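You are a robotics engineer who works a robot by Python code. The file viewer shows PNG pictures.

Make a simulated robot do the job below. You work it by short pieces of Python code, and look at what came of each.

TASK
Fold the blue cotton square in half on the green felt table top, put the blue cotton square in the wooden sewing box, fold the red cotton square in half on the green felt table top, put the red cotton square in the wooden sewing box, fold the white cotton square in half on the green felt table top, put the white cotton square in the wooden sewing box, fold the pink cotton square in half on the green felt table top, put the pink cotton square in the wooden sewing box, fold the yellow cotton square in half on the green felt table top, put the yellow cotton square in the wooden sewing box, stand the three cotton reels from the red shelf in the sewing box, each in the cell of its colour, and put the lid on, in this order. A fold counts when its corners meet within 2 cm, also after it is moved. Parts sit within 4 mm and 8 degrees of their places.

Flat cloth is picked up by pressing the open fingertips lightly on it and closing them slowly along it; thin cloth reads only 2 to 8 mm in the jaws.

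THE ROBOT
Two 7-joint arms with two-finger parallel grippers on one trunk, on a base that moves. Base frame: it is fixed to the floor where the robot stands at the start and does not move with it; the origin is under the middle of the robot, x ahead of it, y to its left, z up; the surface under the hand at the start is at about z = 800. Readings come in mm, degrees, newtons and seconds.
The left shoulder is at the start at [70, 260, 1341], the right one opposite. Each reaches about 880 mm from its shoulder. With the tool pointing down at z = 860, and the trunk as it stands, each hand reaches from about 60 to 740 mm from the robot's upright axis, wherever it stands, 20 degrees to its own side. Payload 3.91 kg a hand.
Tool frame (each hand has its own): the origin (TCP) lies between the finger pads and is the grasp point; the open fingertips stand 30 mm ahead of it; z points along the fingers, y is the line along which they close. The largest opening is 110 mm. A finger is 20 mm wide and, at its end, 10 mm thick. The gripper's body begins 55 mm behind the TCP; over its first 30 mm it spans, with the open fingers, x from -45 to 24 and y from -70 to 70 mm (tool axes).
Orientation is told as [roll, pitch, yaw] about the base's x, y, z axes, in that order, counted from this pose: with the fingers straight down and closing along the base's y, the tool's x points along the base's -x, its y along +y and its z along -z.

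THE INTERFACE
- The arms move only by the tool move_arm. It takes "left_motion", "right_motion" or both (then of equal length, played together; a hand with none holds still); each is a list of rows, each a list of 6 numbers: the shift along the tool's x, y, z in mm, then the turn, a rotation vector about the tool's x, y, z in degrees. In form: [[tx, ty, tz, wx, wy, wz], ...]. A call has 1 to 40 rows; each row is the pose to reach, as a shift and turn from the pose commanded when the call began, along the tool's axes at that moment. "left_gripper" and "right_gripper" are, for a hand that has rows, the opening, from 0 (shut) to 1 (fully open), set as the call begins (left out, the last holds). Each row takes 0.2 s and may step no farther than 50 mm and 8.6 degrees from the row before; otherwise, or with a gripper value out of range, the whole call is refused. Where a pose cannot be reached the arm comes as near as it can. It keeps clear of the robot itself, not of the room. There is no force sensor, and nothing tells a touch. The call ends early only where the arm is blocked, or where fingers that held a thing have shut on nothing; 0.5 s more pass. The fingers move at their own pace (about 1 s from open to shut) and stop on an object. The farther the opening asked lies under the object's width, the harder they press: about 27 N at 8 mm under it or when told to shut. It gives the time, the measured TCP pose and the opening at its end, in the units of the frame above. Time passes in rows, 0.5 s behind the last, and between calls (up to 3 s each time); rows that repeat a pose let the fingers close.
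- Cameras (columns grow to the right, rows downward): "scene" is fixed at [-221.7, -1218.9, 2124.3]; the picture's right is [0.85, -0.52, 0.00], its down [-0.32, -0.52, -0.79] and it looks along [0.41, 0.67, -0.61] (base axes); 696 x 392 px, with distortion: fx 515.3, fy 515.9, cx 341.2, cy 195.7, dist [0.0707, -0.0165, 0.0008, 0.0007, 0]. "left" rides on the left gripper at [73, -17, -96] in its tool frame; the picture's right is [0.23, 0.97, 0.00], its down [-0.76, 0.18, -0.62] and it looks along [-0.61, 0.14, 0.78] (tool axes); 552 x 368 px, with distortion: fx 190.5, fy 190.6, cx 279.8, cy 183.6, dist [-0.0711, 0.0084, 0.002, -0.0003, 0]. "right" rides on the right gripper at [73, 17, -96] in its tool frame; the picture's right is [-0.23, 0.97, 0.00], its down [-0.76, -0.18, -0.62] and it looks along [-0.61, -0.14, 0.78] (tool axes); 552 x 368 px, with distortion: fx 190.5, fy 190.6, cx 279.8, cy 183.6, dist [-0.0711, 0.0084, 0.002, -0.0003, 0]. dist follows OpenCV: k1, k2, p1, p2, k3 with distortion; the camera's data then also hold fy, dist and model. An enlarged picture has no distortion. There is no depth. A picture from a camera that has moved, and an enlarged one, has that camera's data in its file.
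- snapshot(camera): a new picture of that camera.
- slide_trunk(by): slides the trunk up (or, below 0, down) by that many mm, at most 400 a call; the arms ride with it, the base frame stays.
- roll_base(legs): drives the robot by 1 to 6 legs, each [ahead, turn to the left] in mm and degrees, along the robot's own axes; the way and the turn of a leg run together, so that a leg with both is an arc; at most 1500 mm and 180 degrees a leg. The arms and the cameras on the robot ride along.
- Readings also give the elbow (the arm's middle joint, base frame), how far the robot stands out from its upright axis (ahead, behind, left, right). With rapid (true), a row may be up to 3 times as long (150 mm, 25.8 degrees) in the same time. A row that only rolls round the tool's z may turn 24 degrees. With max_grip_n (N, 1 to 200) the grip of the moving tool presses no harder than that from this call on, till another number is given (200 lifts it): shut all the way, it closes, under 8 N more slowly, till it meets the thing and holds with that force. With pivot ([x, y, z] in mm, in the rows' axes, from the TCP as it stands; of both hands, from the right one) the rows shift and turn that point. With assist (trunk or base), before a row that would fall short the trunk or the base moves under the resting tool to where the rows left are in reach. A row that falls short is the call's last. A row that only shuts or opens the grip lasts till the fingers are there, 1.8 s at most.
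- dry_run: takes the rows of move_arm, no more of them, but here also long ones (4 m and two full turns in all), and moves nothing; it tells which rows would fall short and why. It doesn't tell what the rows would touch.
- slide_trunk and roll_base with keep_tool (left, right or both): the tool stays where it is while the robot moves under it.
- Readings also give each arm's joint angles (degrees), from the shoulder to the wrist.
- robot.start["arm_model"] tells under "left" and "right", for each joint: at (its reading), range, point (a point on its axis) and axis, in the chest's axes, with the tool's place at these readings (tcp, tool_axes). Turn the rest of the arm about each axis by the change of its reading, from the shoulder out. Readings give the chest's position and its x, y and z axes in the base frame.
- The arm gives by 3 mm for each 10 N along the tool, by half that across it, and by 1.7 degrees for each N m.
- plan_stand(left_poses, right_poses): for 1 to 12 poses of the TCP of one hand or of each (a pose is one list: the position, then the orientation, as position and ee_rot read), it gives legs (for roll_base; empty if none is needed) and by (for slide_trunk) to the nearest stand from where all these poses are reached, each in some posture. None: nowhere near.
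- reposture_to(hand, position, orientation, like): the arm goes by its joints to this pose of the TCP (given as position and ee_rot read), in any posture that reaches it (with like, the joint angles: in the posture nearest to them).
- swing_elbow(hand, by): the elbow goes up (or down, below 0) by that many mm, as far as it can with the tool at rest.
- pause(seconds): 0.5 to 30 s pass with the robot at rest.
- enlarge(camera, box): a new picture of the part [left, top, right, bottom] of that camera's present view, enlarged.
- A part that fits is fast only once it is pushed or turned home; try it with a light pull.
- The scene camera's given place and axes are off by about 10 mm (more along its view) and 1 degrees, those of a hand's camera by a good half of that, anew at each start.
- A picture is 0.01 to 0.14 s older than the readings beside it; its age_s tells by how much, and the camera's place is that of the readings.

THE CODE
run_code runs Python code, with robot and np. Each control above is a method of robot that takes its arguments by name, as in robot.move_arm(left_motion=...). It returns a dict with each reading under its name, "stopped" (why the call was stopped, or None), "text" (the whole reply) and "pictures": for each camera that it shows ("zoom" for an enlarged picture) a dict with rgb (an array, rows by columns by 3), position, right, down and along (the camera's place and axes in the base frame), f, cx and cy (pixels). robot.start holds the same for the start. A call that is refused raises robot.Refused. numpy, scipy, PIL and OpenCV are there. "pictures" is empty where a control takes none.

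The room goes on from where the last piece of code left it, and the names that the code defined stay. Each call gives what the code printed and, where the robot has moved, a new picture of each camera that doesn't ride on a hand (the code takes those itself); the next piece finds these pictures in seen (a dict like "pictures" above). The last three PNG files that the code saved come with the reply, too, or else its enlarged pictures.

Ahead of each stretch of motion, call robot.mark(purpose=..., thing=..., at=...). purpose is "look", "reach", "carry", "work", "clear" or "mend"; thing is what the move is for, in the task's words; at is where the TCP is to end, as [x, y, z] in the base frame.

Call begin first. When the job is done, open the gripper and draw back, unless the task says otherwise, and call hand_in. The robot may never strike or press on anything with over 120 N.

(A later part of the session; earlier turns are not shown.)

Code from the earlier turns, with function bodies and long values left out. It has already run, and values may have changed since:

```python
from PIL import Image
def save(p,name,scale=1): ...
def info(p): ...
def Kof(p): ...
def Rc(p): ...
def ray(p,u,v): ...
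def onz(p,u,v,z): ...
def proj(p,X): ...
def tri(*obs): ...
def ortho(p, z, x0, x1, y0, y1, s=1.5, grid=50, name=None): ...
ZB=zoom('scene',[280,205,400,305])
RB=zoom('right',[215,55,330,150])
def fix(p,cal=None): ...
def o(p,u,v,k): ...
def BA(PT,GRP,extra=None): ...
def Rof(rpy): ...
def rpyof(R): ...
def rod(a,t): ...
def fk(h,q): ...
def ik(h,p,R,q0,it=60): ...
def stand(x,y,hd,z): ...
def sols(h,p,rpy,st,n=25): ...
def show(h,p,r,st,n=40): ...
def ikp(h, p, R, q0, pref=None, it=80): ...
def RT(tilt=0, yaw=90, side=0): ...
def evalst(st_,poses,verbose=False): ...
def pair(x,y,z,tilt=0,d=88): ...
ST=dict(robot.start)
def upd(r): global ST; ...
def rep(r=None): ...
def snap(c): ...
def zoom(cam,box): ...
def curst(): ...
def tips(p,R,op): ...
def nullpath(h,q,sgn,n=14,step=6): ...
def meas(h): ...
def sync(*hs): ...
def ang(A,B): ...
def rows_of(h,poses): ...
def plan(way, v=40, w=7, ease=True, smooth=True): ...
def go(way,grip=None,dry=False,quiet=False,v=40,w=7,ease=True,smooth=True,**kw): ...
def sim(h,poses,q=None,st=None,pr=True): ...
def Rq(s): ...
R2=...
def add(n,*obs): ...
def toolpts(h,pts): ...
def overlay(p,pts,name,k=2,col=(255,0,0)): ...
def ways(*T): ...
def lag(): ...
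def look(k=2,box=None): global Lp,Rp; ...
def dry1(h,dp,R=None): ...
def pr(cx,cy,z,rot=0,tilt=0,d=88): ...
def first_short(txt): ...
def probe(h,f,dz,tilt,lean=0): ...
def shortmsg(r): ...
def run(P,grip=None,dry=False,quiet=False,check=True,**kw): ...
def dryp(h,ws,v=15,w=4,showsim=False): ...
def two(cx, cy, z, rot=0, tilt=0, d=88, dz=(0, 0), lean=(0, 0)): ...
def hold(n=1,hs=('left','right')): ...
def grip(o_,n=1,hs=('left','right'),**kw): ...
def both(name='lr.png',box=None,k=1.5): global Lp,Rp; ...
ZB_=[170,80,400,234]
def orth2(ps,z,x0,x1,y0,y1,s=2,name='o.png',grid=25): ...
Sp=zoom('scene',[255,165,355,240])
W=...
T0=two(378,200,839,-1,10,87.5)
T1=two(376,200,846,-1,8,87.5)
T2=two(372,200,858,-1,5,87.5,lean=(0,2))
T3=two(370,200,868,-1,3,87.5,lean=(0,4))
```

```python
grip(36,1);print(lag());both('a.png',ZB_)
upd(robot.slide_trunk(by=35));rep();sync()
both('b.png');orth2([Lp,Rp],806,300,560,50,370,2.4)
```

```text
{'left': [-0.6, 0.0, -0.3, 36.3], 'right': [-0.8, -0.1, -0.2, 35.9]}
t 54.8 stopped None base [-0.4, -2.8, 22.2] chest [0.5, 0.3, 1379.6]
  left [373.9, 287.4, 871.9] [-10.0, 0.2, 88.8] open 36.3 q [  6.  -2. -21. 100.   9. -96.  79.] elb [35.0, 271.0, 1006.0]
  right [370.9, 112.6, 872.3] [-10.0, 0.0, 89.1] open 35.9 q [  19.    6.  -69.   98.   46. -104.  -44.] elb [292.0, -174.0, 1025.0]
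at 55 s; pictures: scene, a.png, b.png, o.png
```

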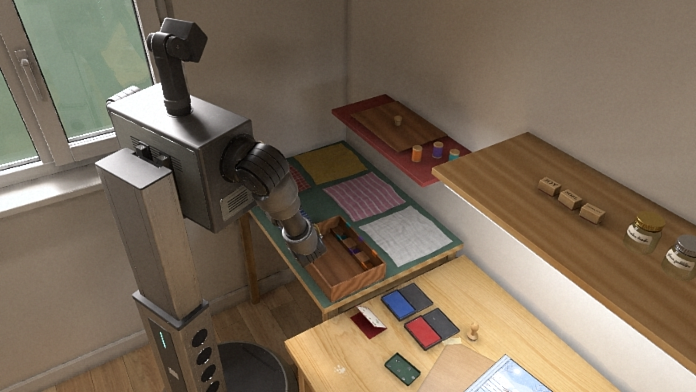

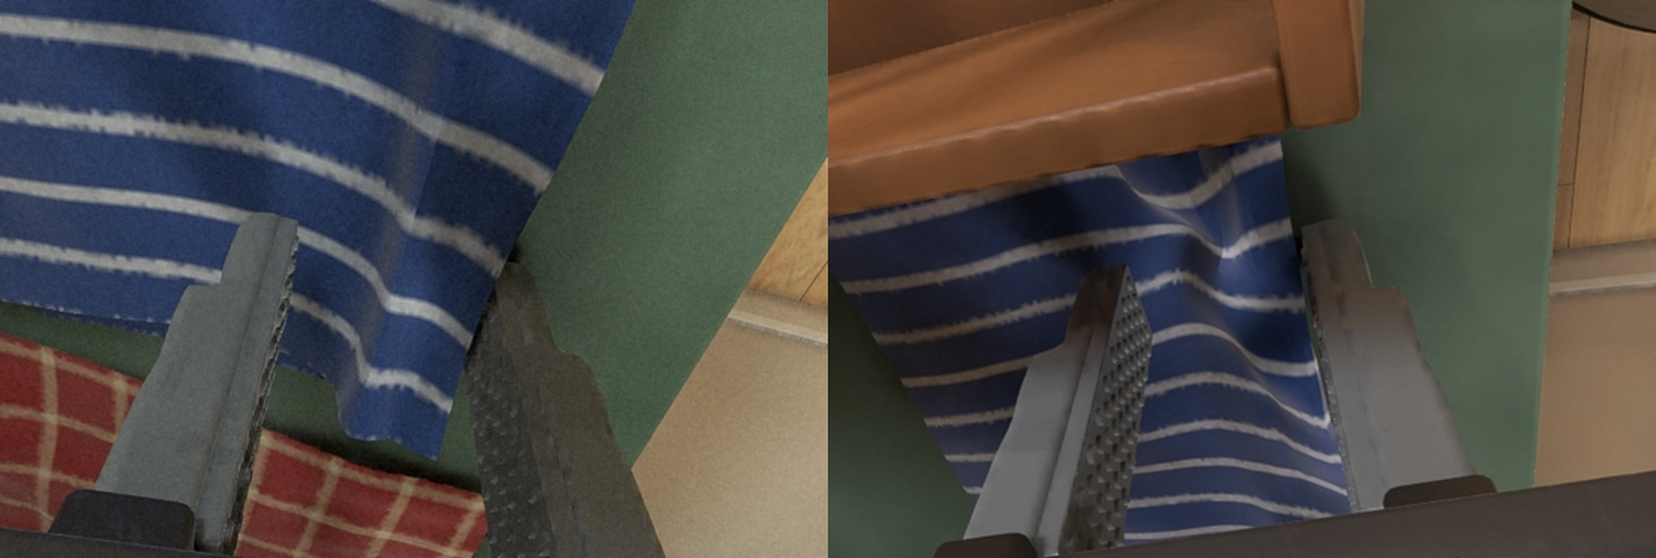

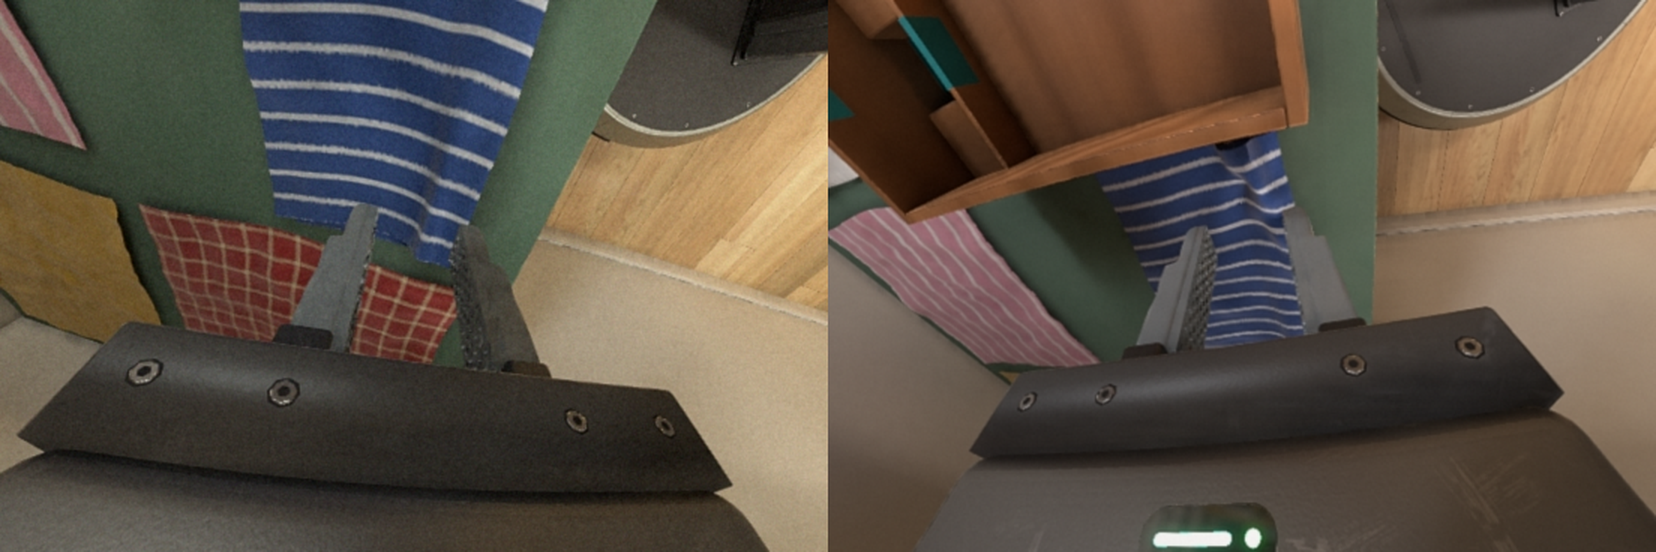

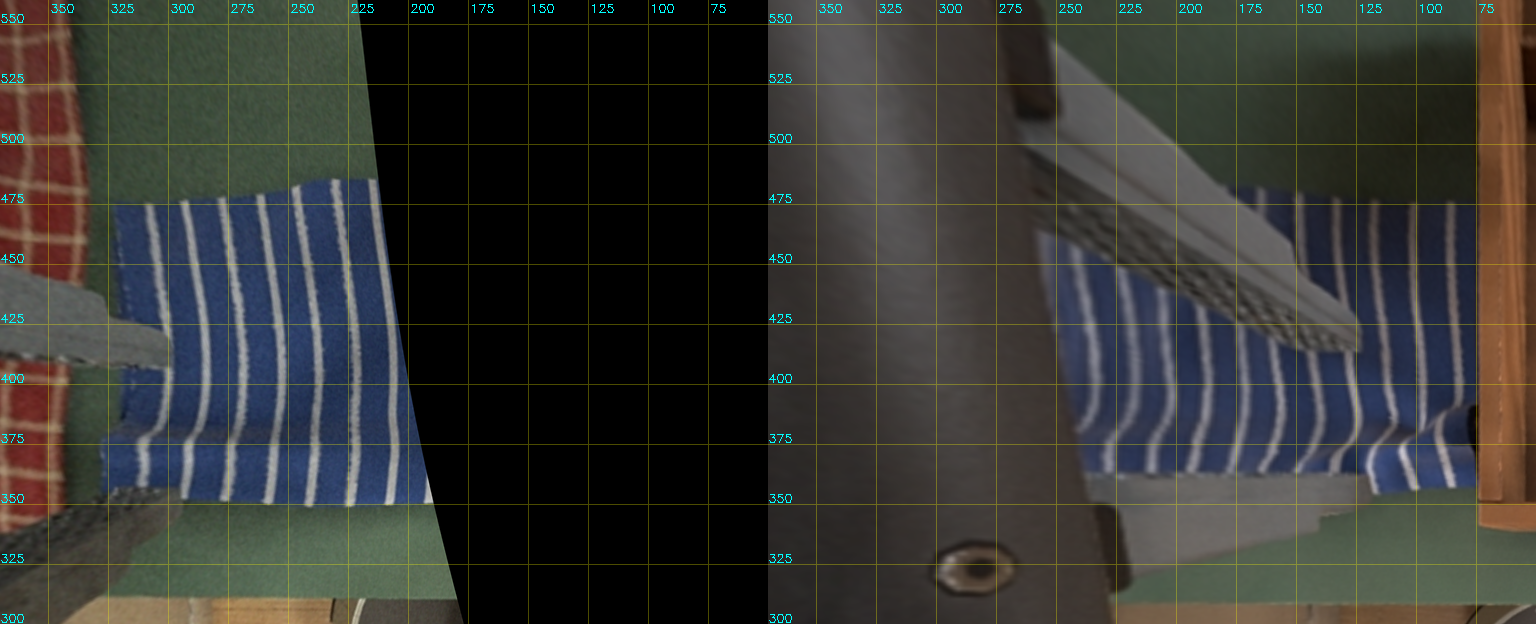

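```python
a=zoom('left',[165,115,257,176]);save(a,'a.png',2)
b=zoom('right',[170,85,320,185]);save(b,'b.png',2)
s=zoom('scene',[275,190,345,235]);save(s,'c.png',1.5)
```

```text
at 55 s; pictures: a.png, b.png, c.png
```

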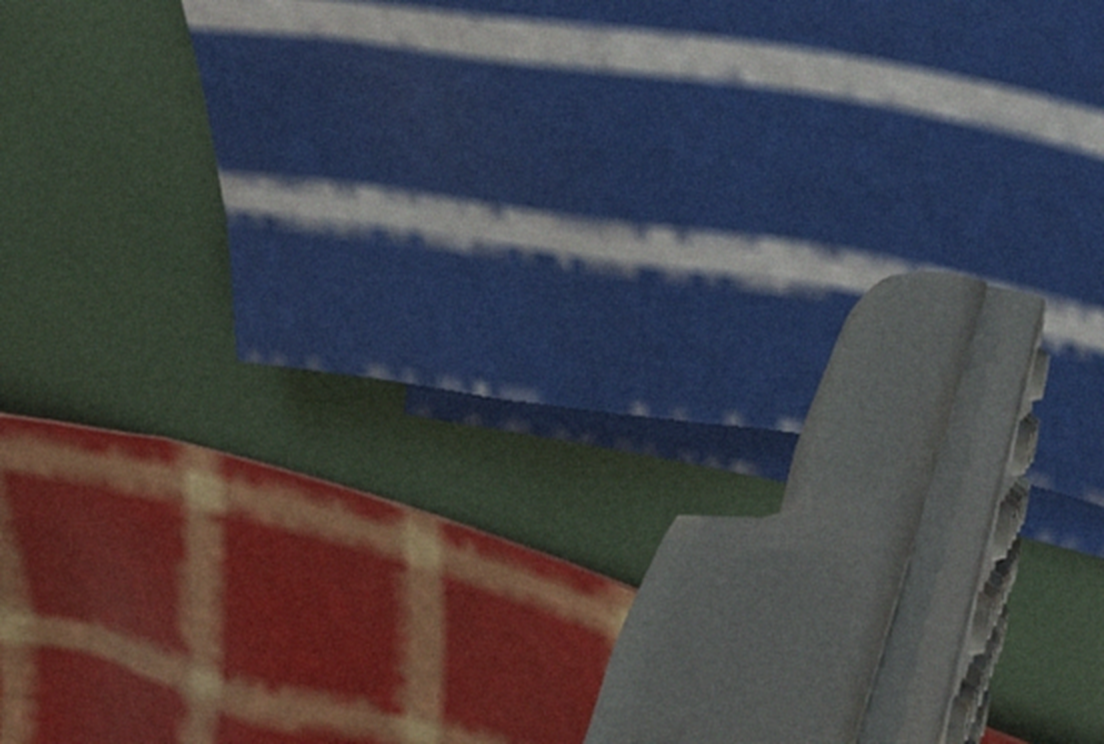

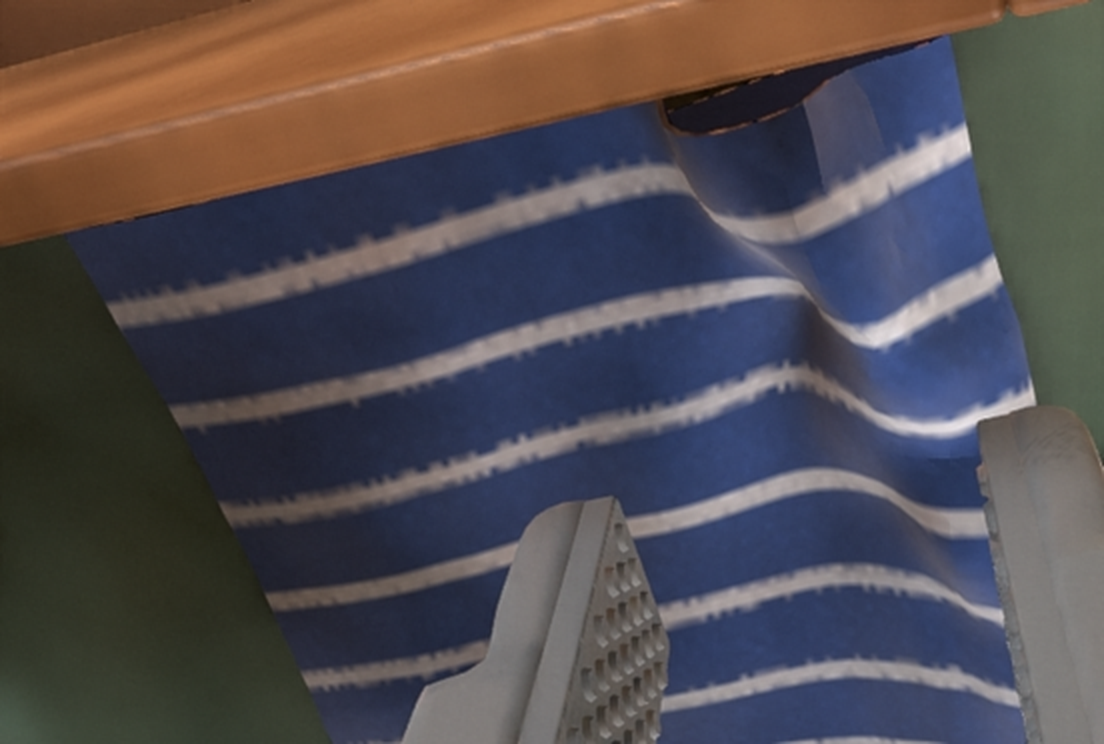

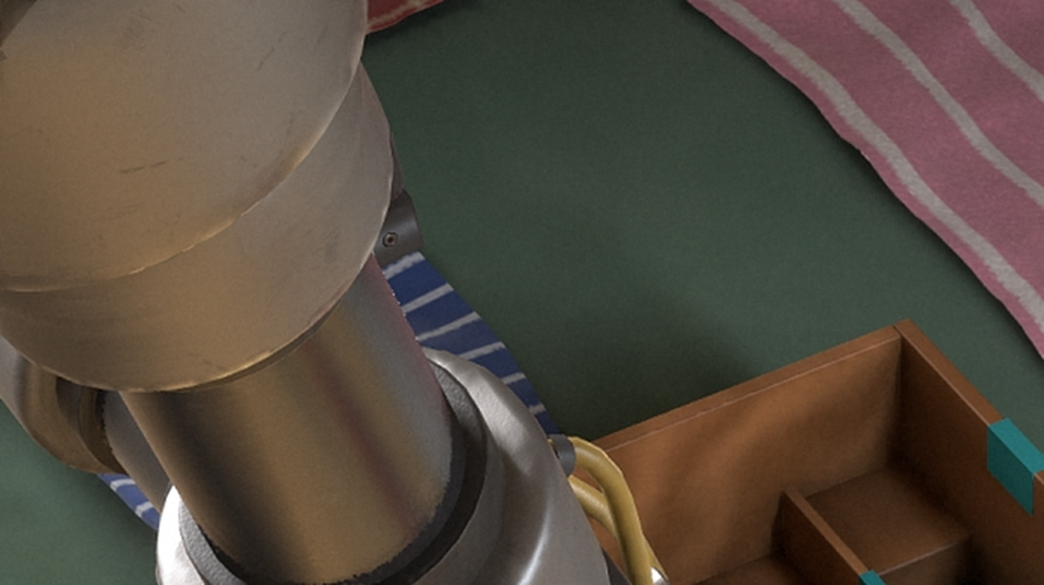

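```python
def at(p,u,v,k,z): return onz(fix(p),*o(p,u,v,k)[1:],z)
for z1,z2 in((806,803),(806,806),(809,804)):
    A_=at(a,239,359,2,z1);B_=at(a,407,412,2,z2);print(A_,B_,np.linalg.norm(A_-B_))
print(at(b,66,233,2,806),at(b,125,222,2,803),at(b,950,37,2,806))
```

```text
[475.  323.5 806. ] [461.9 326.3 803. ] 13.727440889874618
[475.  323.5 806. ] [460.1 324.3 806. ] 14.855938908508183
[473.  321.6 809. ] [461.3 325.6 804. ] 13.331844953686662
[475.4  74.5 806. ] [468.5  75.4 803. ] [357.1  74.8 806. ]
at 55 s; pictures: none, as the robot has not moved
```

```python
def tw(xl,yl,xr,yr,z,tilt=0,lean=(0,0)):
    return two((xl+xr)/2,(yl+yr)/2,z,-np.degrees(np.arctan2(xl-xr,yl-yr)),tilt,np.hypot(xl-xr,yl-yr)/2,lean=lean)
G=lambda z: tw(364,288,366,116,z)
go(ways(G(860),G(829)),v=15,dry=True)
for seq in ([two(400,202,880,1,5,86,lean=(0,5)),two(450,195,950,5,15,86,lean=(0,10)),two(470,190,975,10,20,86,lean=(0,10))],
            [two(400,202,880,1,5,86,lean=(0,5)),two(440,180,950,12,15,86,lean=(0,5)),two(450,180,970,22,20,86,lean=(0,0))]):
    P=plan(ways(G(860),G(829),*seq),v=25);run(P,dry=True)
    for h in P: print(sim(h,P[h],pr=False)[-1][0].round(0))
```

```text
DRY: every row is in reach
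DRY: every row is in reach
[  18.    0.  -32.  104.   14. -101.   97.]
[  19.    9.  -50.  112.   43. -102.  -70.]
DRY: every row is in reach
[  18.    7.  -45.  110.   17. -104.  119.]
[  24.   12.  -56.  110.   37. -105.  -70.]
at 55 s; pictures: scene
```

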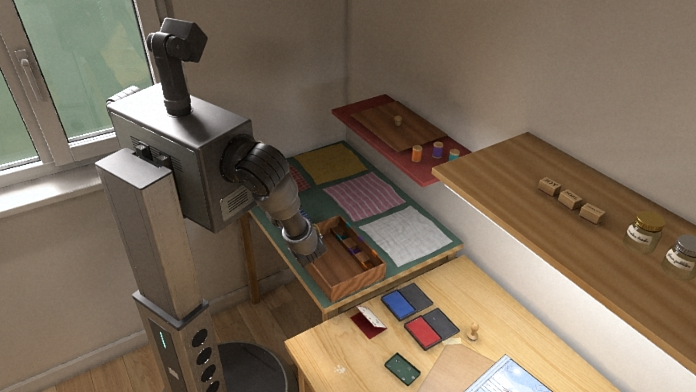

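```python
robot.mark(purpose='reach',thing='blue cotton square',at=[364,288,829])
run(ways(tw(368,288,368,114,862,5),tw(364,288,366,116,850),G(839),G(832),G(829)),grip={'left':35,'right':35},quiet=True);print(lag())
La=snap('left');Ra=snap('right');both('a.png',[130,60,400,240])
grip(23);print(lag());both('b.png',[130,60,400,240])
orth2([La,snap('left'),Ra,snap('right')],805,320,520,220,340,3)
Image.fromarray(np.hstack([ortho(fix(La),805,320,520,220,340,3,25),ortho(fix(snap('left')),805,320,520,220,340,3,25),ortho(fix(Ra),805,320,520,60,180,3,25),ortho(fix(snap('right')),805,320,520,60,180,3,25)])).save('o.png')
```

```text
{'left': [-0.7, 0.1, 2.6, 36.3], 'right': [-0.6, -0.3, 2.2, 36.3]}
{'left': [0.1, -0.1, 2.5, 23.0], 'right': [0.3, -0.2, 2.1, 23.8]}
at 57 s; pictures: scene, a.png, b.png, o.png
```

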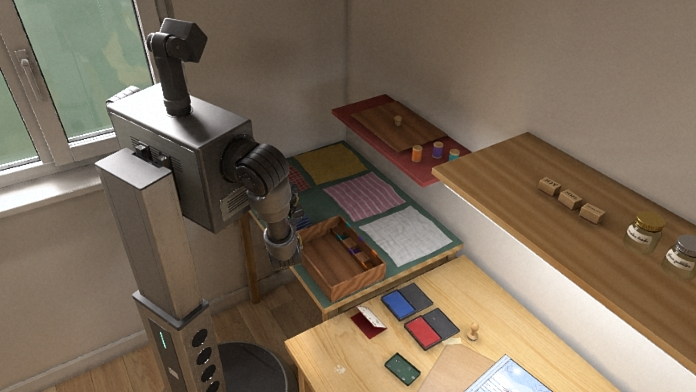

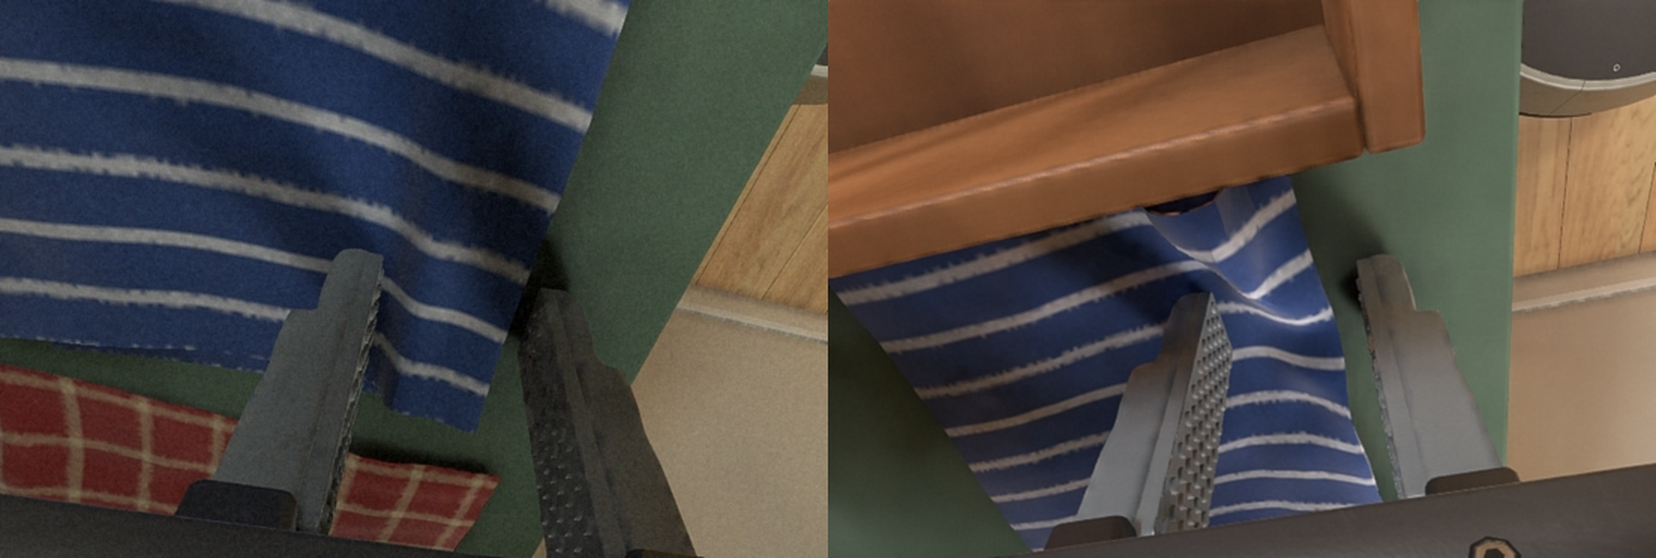

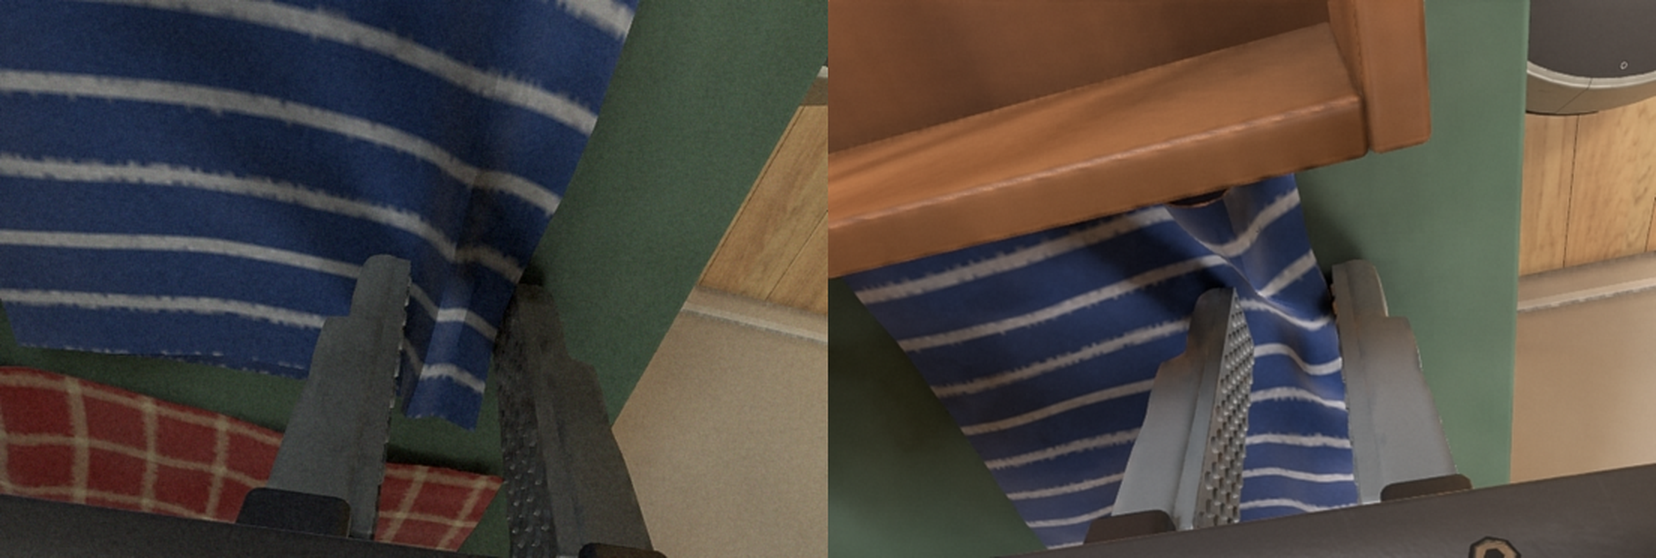

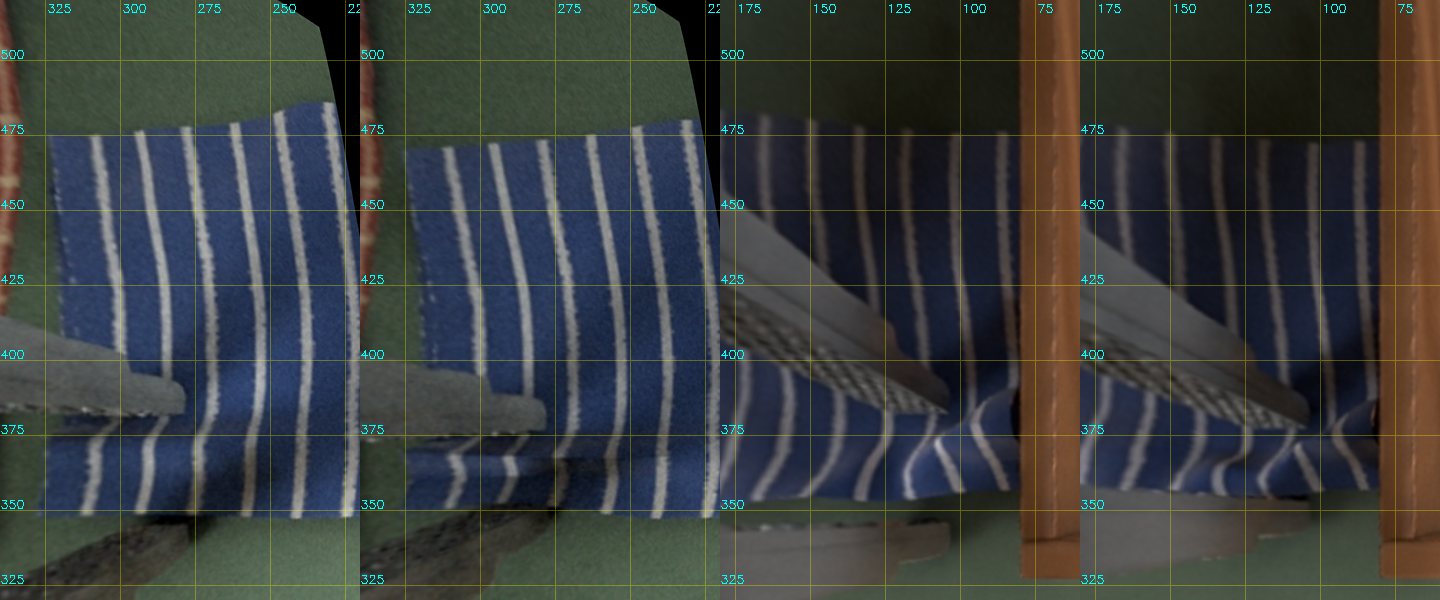

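```python
grip(13);grip(0,2);print(lag());both('b.png',[130,60,400,240])
a=zoom('left',[130,130,268,222]);save(a,'a.png',2)
Image.fromarray(np.hstack([ortho(fix(zoom('left',[110,0,420,240])),805,320,520,220,340,3,25),ortho(fix(zoom('right',[110,60,420,240])),805,320,520,60,180,3,25)])).save('o.png')
```

```text
{'left': [-0.8, 0.3, 2.6, 2.7], 'right': [-1.3, 0.8, 2.3, 7.0]}
at 63 s; pictures: scene, b.png, a.png, o.png
```

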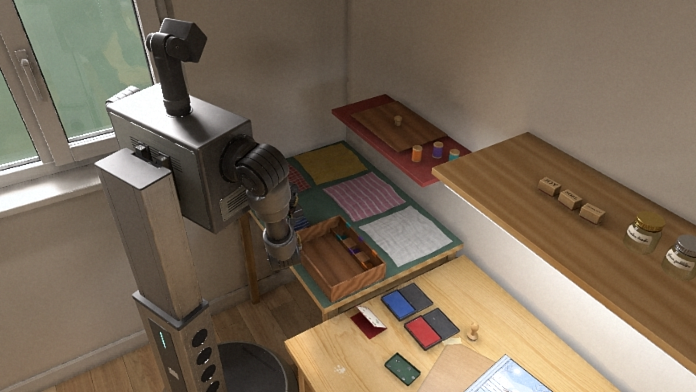

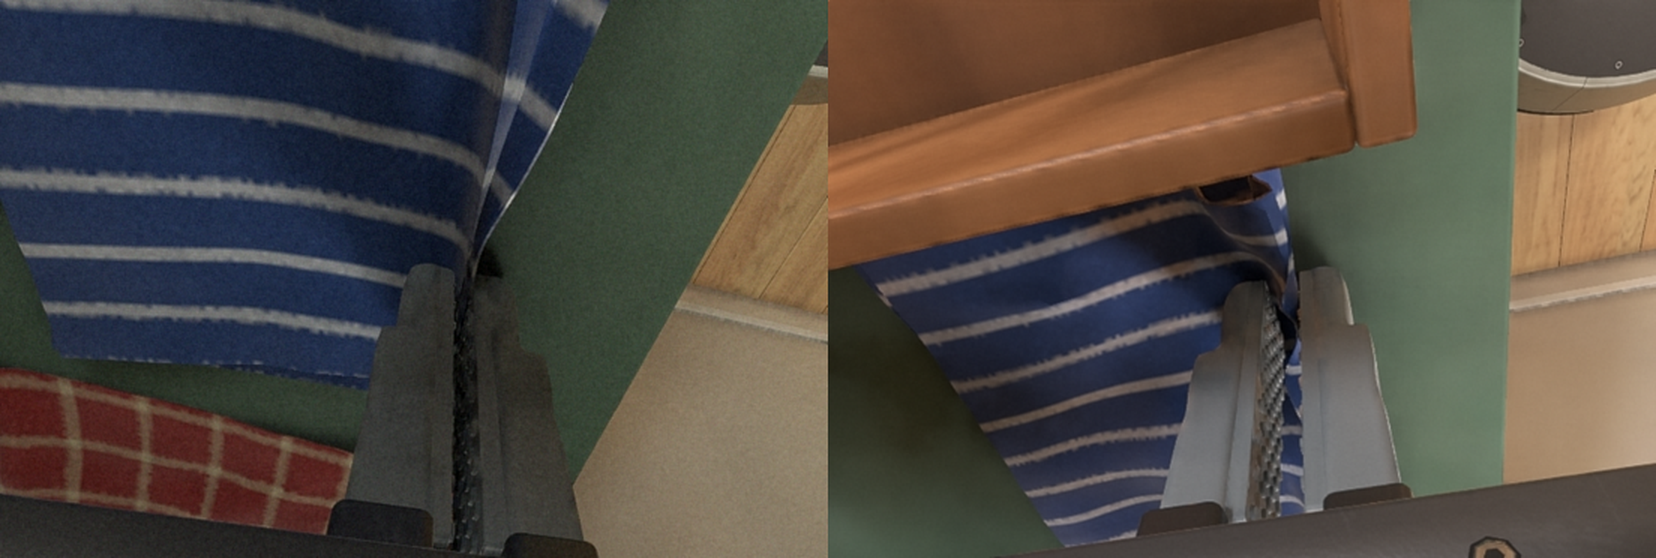

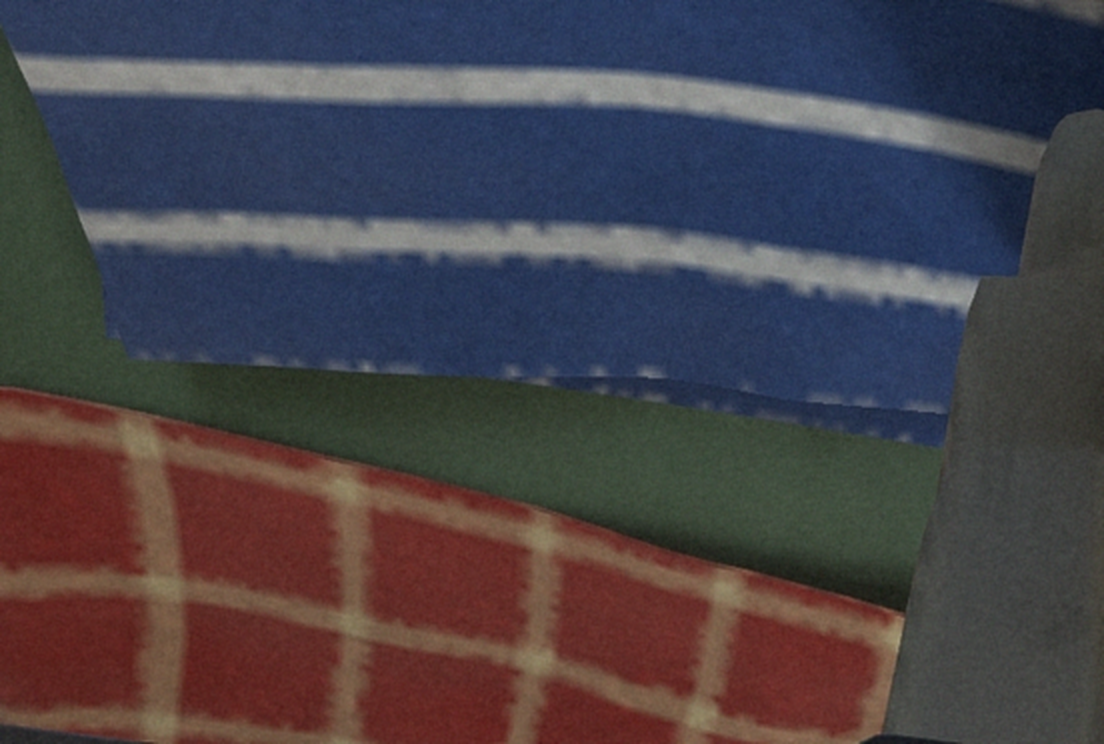

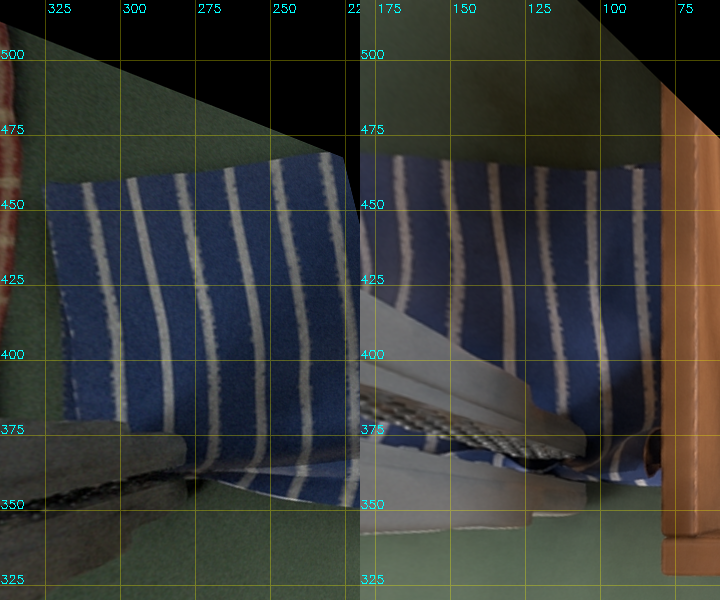

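```python
robot.mark(purpose='carry',thing='blue cotton square',at=[380,-3,845])
go(ways(two(395,202,878,1,5,86,lean=(0,4)),two(440,190,945,10,15,86,lean=(0,5)),two(450,182,972,22,20,86)),v=25,w=4);print(lag())
both('a.png')
assert min(ST['left_opening'],ST['right_opening'])>1.0
upd(robot.slide_trunk(by=45));rep();both('b.png')
```

```text
t 65.7 stopped None base [-0.4, -2.8, 22.2] chest [-0.0, 0.1, 1379.7]
  left [407.7, 258.0, 970.8] [-20.2, -0.1, 112.1] open 2.7 q [  18.    7.  -44.  110.   14. -104.  120.] elb [85.0, 342.0, 1027.0]
  right [472.6, 98.3, 971.0] [-19.9, -0.1, 111.8] open 2.0 q [  24.   11.  -55.  110.   36. -106.  -69.] elb [336.0, -195.0, 1042.0]
{'left': [-0.6, 0.1, 0.6, 2.7], 'right': [-0.1, -0.1, 0.8, 2.0]}
t 67.4 stopped None base [-0.4, -2.8, 22.2] chest [0.5, 0.2, 1424.7]
  left [408.3, 257.7, 1015.2] [-20.1, -0.1, 112.0] open 2.7 q [  18.    7.  -44.  110.   14. -104.  120.] elb [85.0, 342.0, 1072.0]
  right [472.8, 98.1, 1014.5] [-19.8, -0.2, 111.6] open 2.0 q [  24.   11.  -56.  110.   37. -106.  -70.] elb [337.0, -196.0, 1087.0]
at 67 s; pictures: scene, a.png, b.png
```

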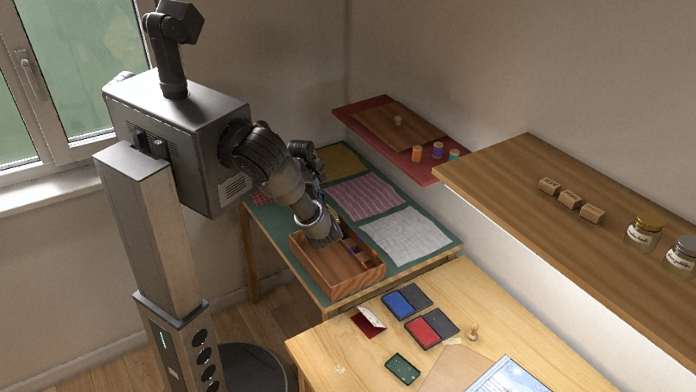

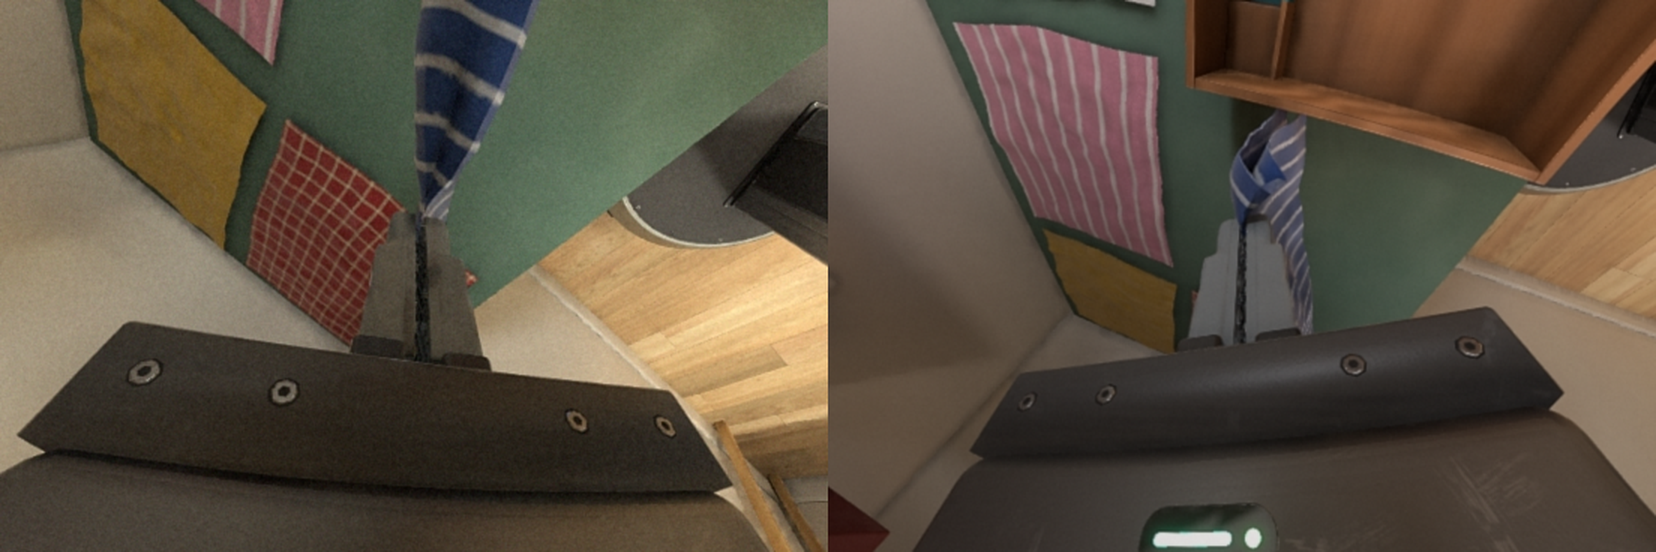

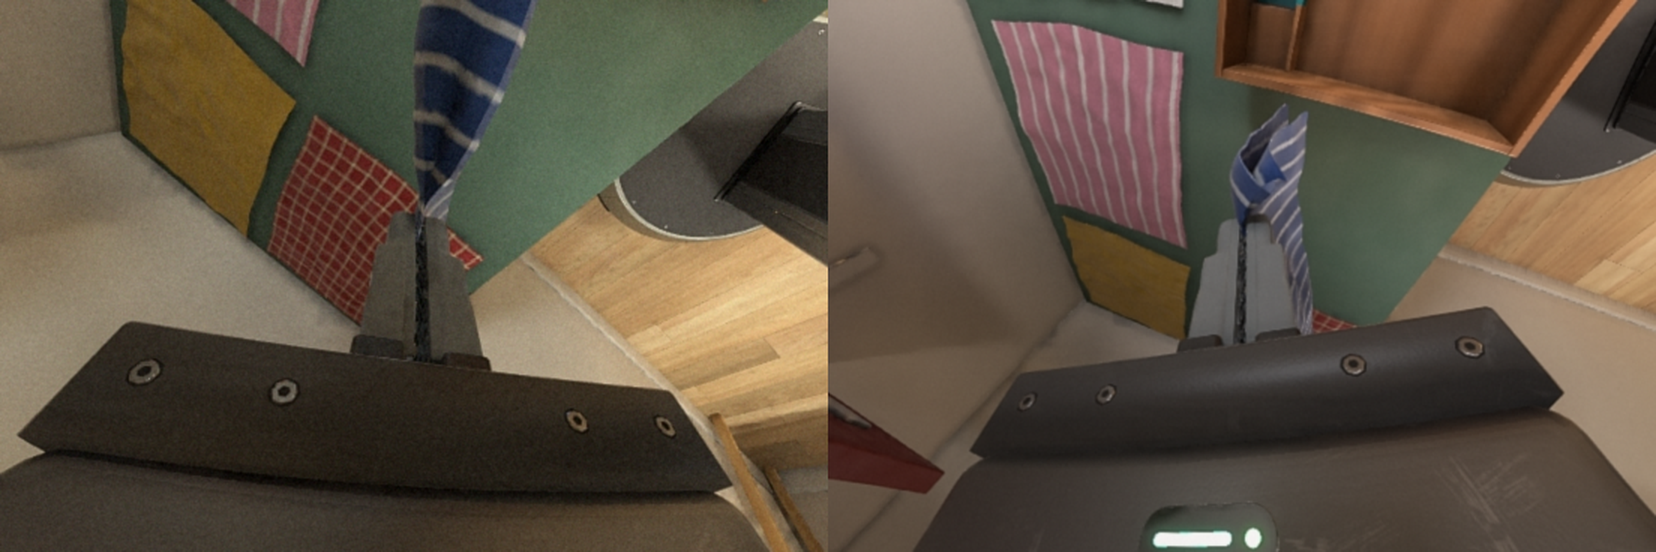

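```python
a=zoom('right',[230,50,350,160]);save(a,'c.png',1.5)
upd(robot.roll_base(legs=[[0,-32.5]]));rep();sync()
both('b.png');Sp=zoom('scene',[280,205,400,305]);save(Sp,'a.png',1.5)
```

```text
t 69.6 stopped None base [-1.4, -1.5, -10.7] chest [0.4, 0.7, 1424.7]
  left [482.9, -5.2, 1015.0] [-20.2, -0.1, 79.1] open 2.7 q [  18.    7.  -44.  110.   14. -104.  120.] elb [257.0, 241.0, 1072.0]
  right [449.8, -174.3, 1015.0] [-19.8, -0.1, 78.7] open 2.0 q [  24.   11.  -56.  110.   37. -106.  -70.] elb [176.0, -347.0, 1088.0]
at 70 s; pictures: scene, c.png, b.png, a.png
```

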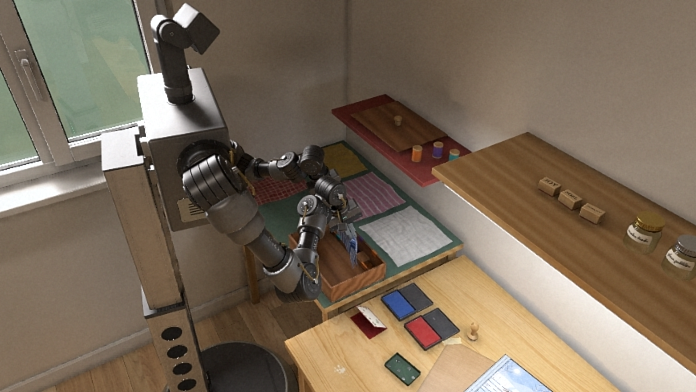

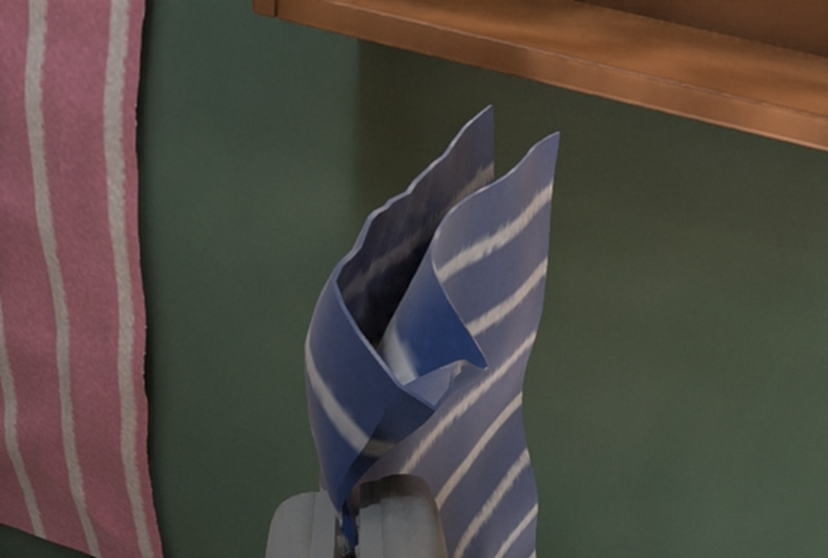

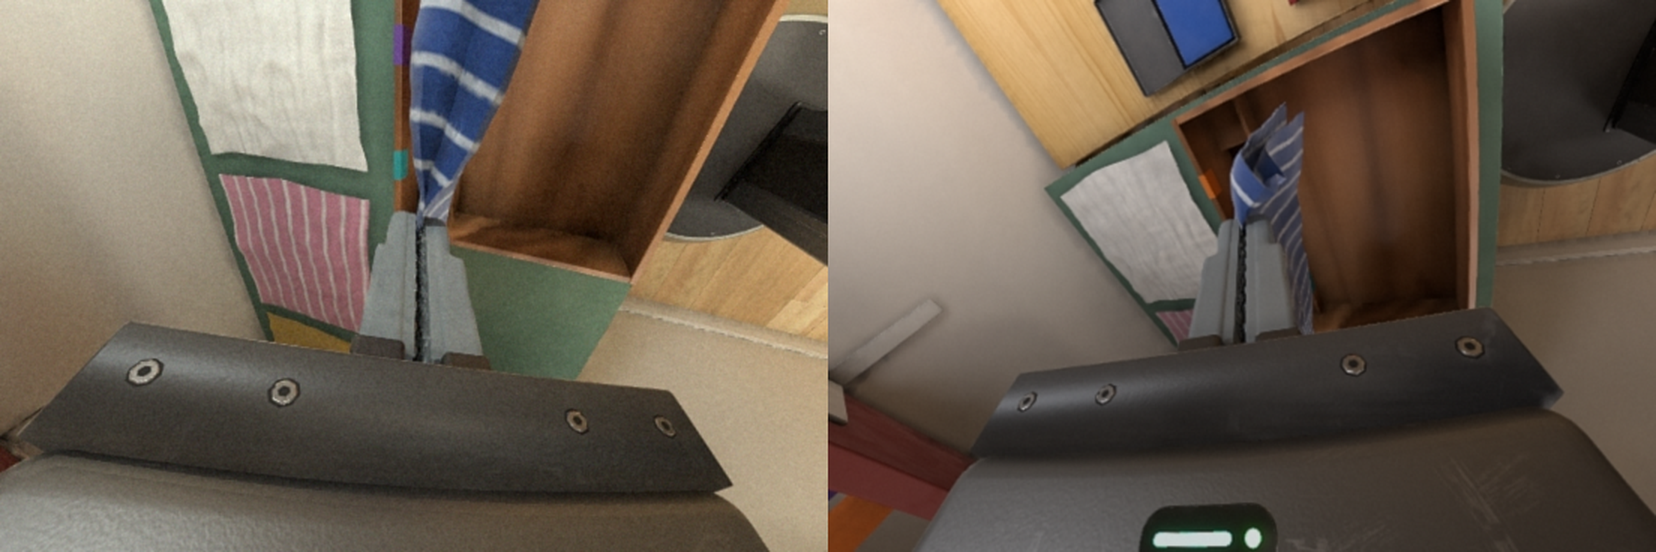

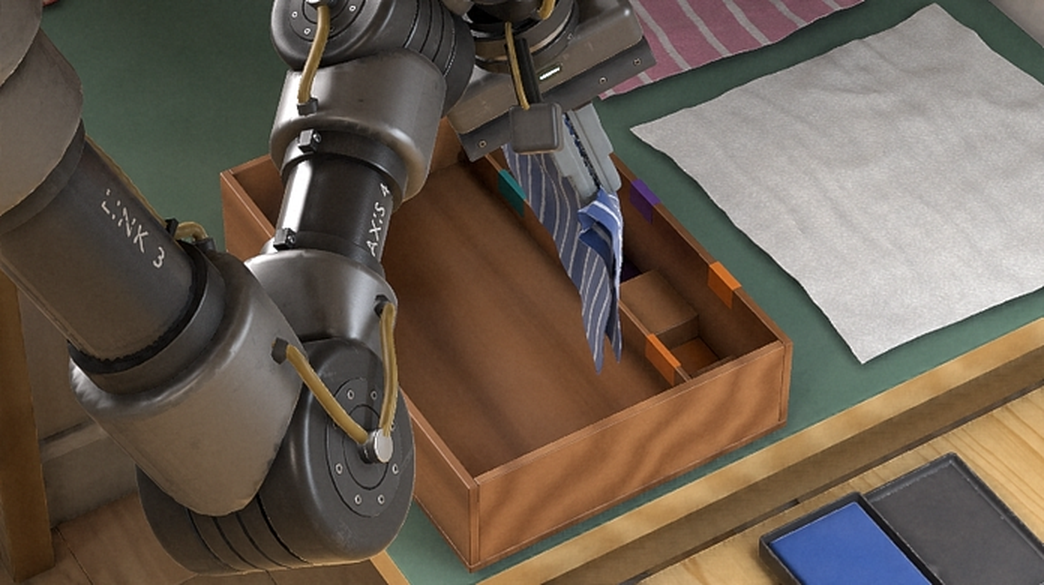

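```python
def T3(*obs): 
    X_,e=tri(*[(fix(p),u,v) for p,u,v in obs]);return X_.round(1),[float(x) for x in e]
print('divider top left',T3(o(ZB,467,133,1.5),o(R2,441,136,2),o(RB,634,350,1.5)))
print('teal tab near corner',T3(o(ZB,526,200,1.5),o(R2,405,41,2)))
print('cloth corners',T3(o(Sp,599,374,1.5),o(Rp,1305-828,113,1.5)),T3(o(Sp,619,363,1.5),o(Rp,1285-828,102,1.5)))
for z in (804,806,808,810): print(z,'floor/divider',at(ZB,459,162,1.5,z),'floor line on left wall',at(ZB,283,232,1.5,z), 'L floor corner',at(Lp,616,249,1.5,z))
print('inner rim corners',at(ZB,232,174,1.5,871),at(ZB,473,478,1.5,871),at(ZB,779,342,1.5,871),at(ZB,519,63,1.5,871))
Image.fromarray(np.hstack([ortho(fix(RB),871,320,580,-260,80,2.2,25),ortho(fix(ZB),871,320,580,-260,80,2.2,25)])).save('o.png')
```

```text
divider top left (array([509.7,  53. , 831.6]), [0.3, 0.3, 0.5])
teal tab near corner (array([525.7,   6.3, 802.5]), [0.1, 0.1])
cloth corners (array([ 443.9, -204.1,  873.1]), [1.2, 1.2]) (array([ 449.3, -217.3,  890.6]), [0.5, 0.5])
804 floor/divider [506.9  58.4 804. ] floor line on left wall [379.   59.5 804. ] L floor corner [341.4  62.3 804. ]
806 floor/divider [505.8  56.5 806. ] floor line on left wall [378.1  57.5 806. ] L floor corner [342.1  61.4 806. ]
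808 floor/divider [504.7  54.6 808. ] floor line on left wall [377.2  55.6 808. ] L floor corner [342.9  60.6 808. ]
810 floor/divider [503.6  52.6 810. ] floor line on left wall [376.3  53.7 810. ] L floor corner [343.6  59.7 810. ]
inner rim corners [345.9  56.4 871. ] [ 345.3 -232.9  871. ] [ 547.9 -235.3  871. ] [550.3  54.9 871. ]
at 70 s; pictures: o.png
```

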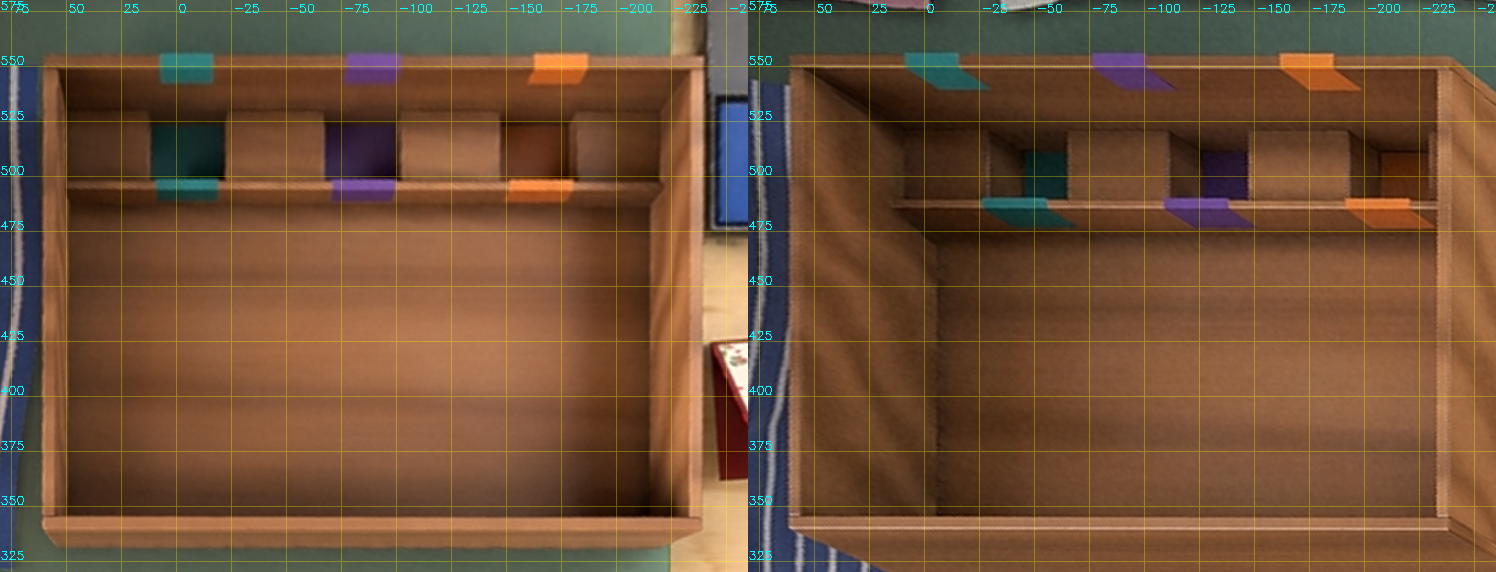

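```python
BY=-86.5
W=ways(two(500,BY,990,-2,17,86),two(497,BY,950,0,12,86),two(478,BY,936,0,10,86),two(445,BY,912,0,8,86),two(414,BY,876,0,5,86),two(394,BY,844,0,2,86))
P=plan(W,v=17,w=4);run(P,dry=True)
k_=next(i for i,p_ in enumerate(P['left']) if p_[0][2]<955);print(k_,len(P['left']))
run({h:P[h][:k_+1] for h in P});both('b.png');Sp=zoom('scene',[280,205,400,305]);save(Sp,'a.png',1.5)
Prest={h:P[h][k_+1:] for h in P}
```

```text
DRY: every row is in reach
5 16
t 71.2 stopped None base [-1.4, -1.5, -10.7] chest [0.2, 0.0, 1424.7]
  left [490.0, -1.3, 947.9] [-12.2, 0.1, 89.8] open 2.7 q [  16.    3.  -39.   97.   18. -100.  122.] elb [243.0, 217.0, 1067.0]
  right [489.8, -172.8, 947.8] [-12.0, -0.3, 90.1] open 2.0 q [ 18.  -3. -34.  90.  32. -96. -97.] elb [166.0, -259.0, 1074.0]
at 72 s; pictures: scene, b.png, a.png
```

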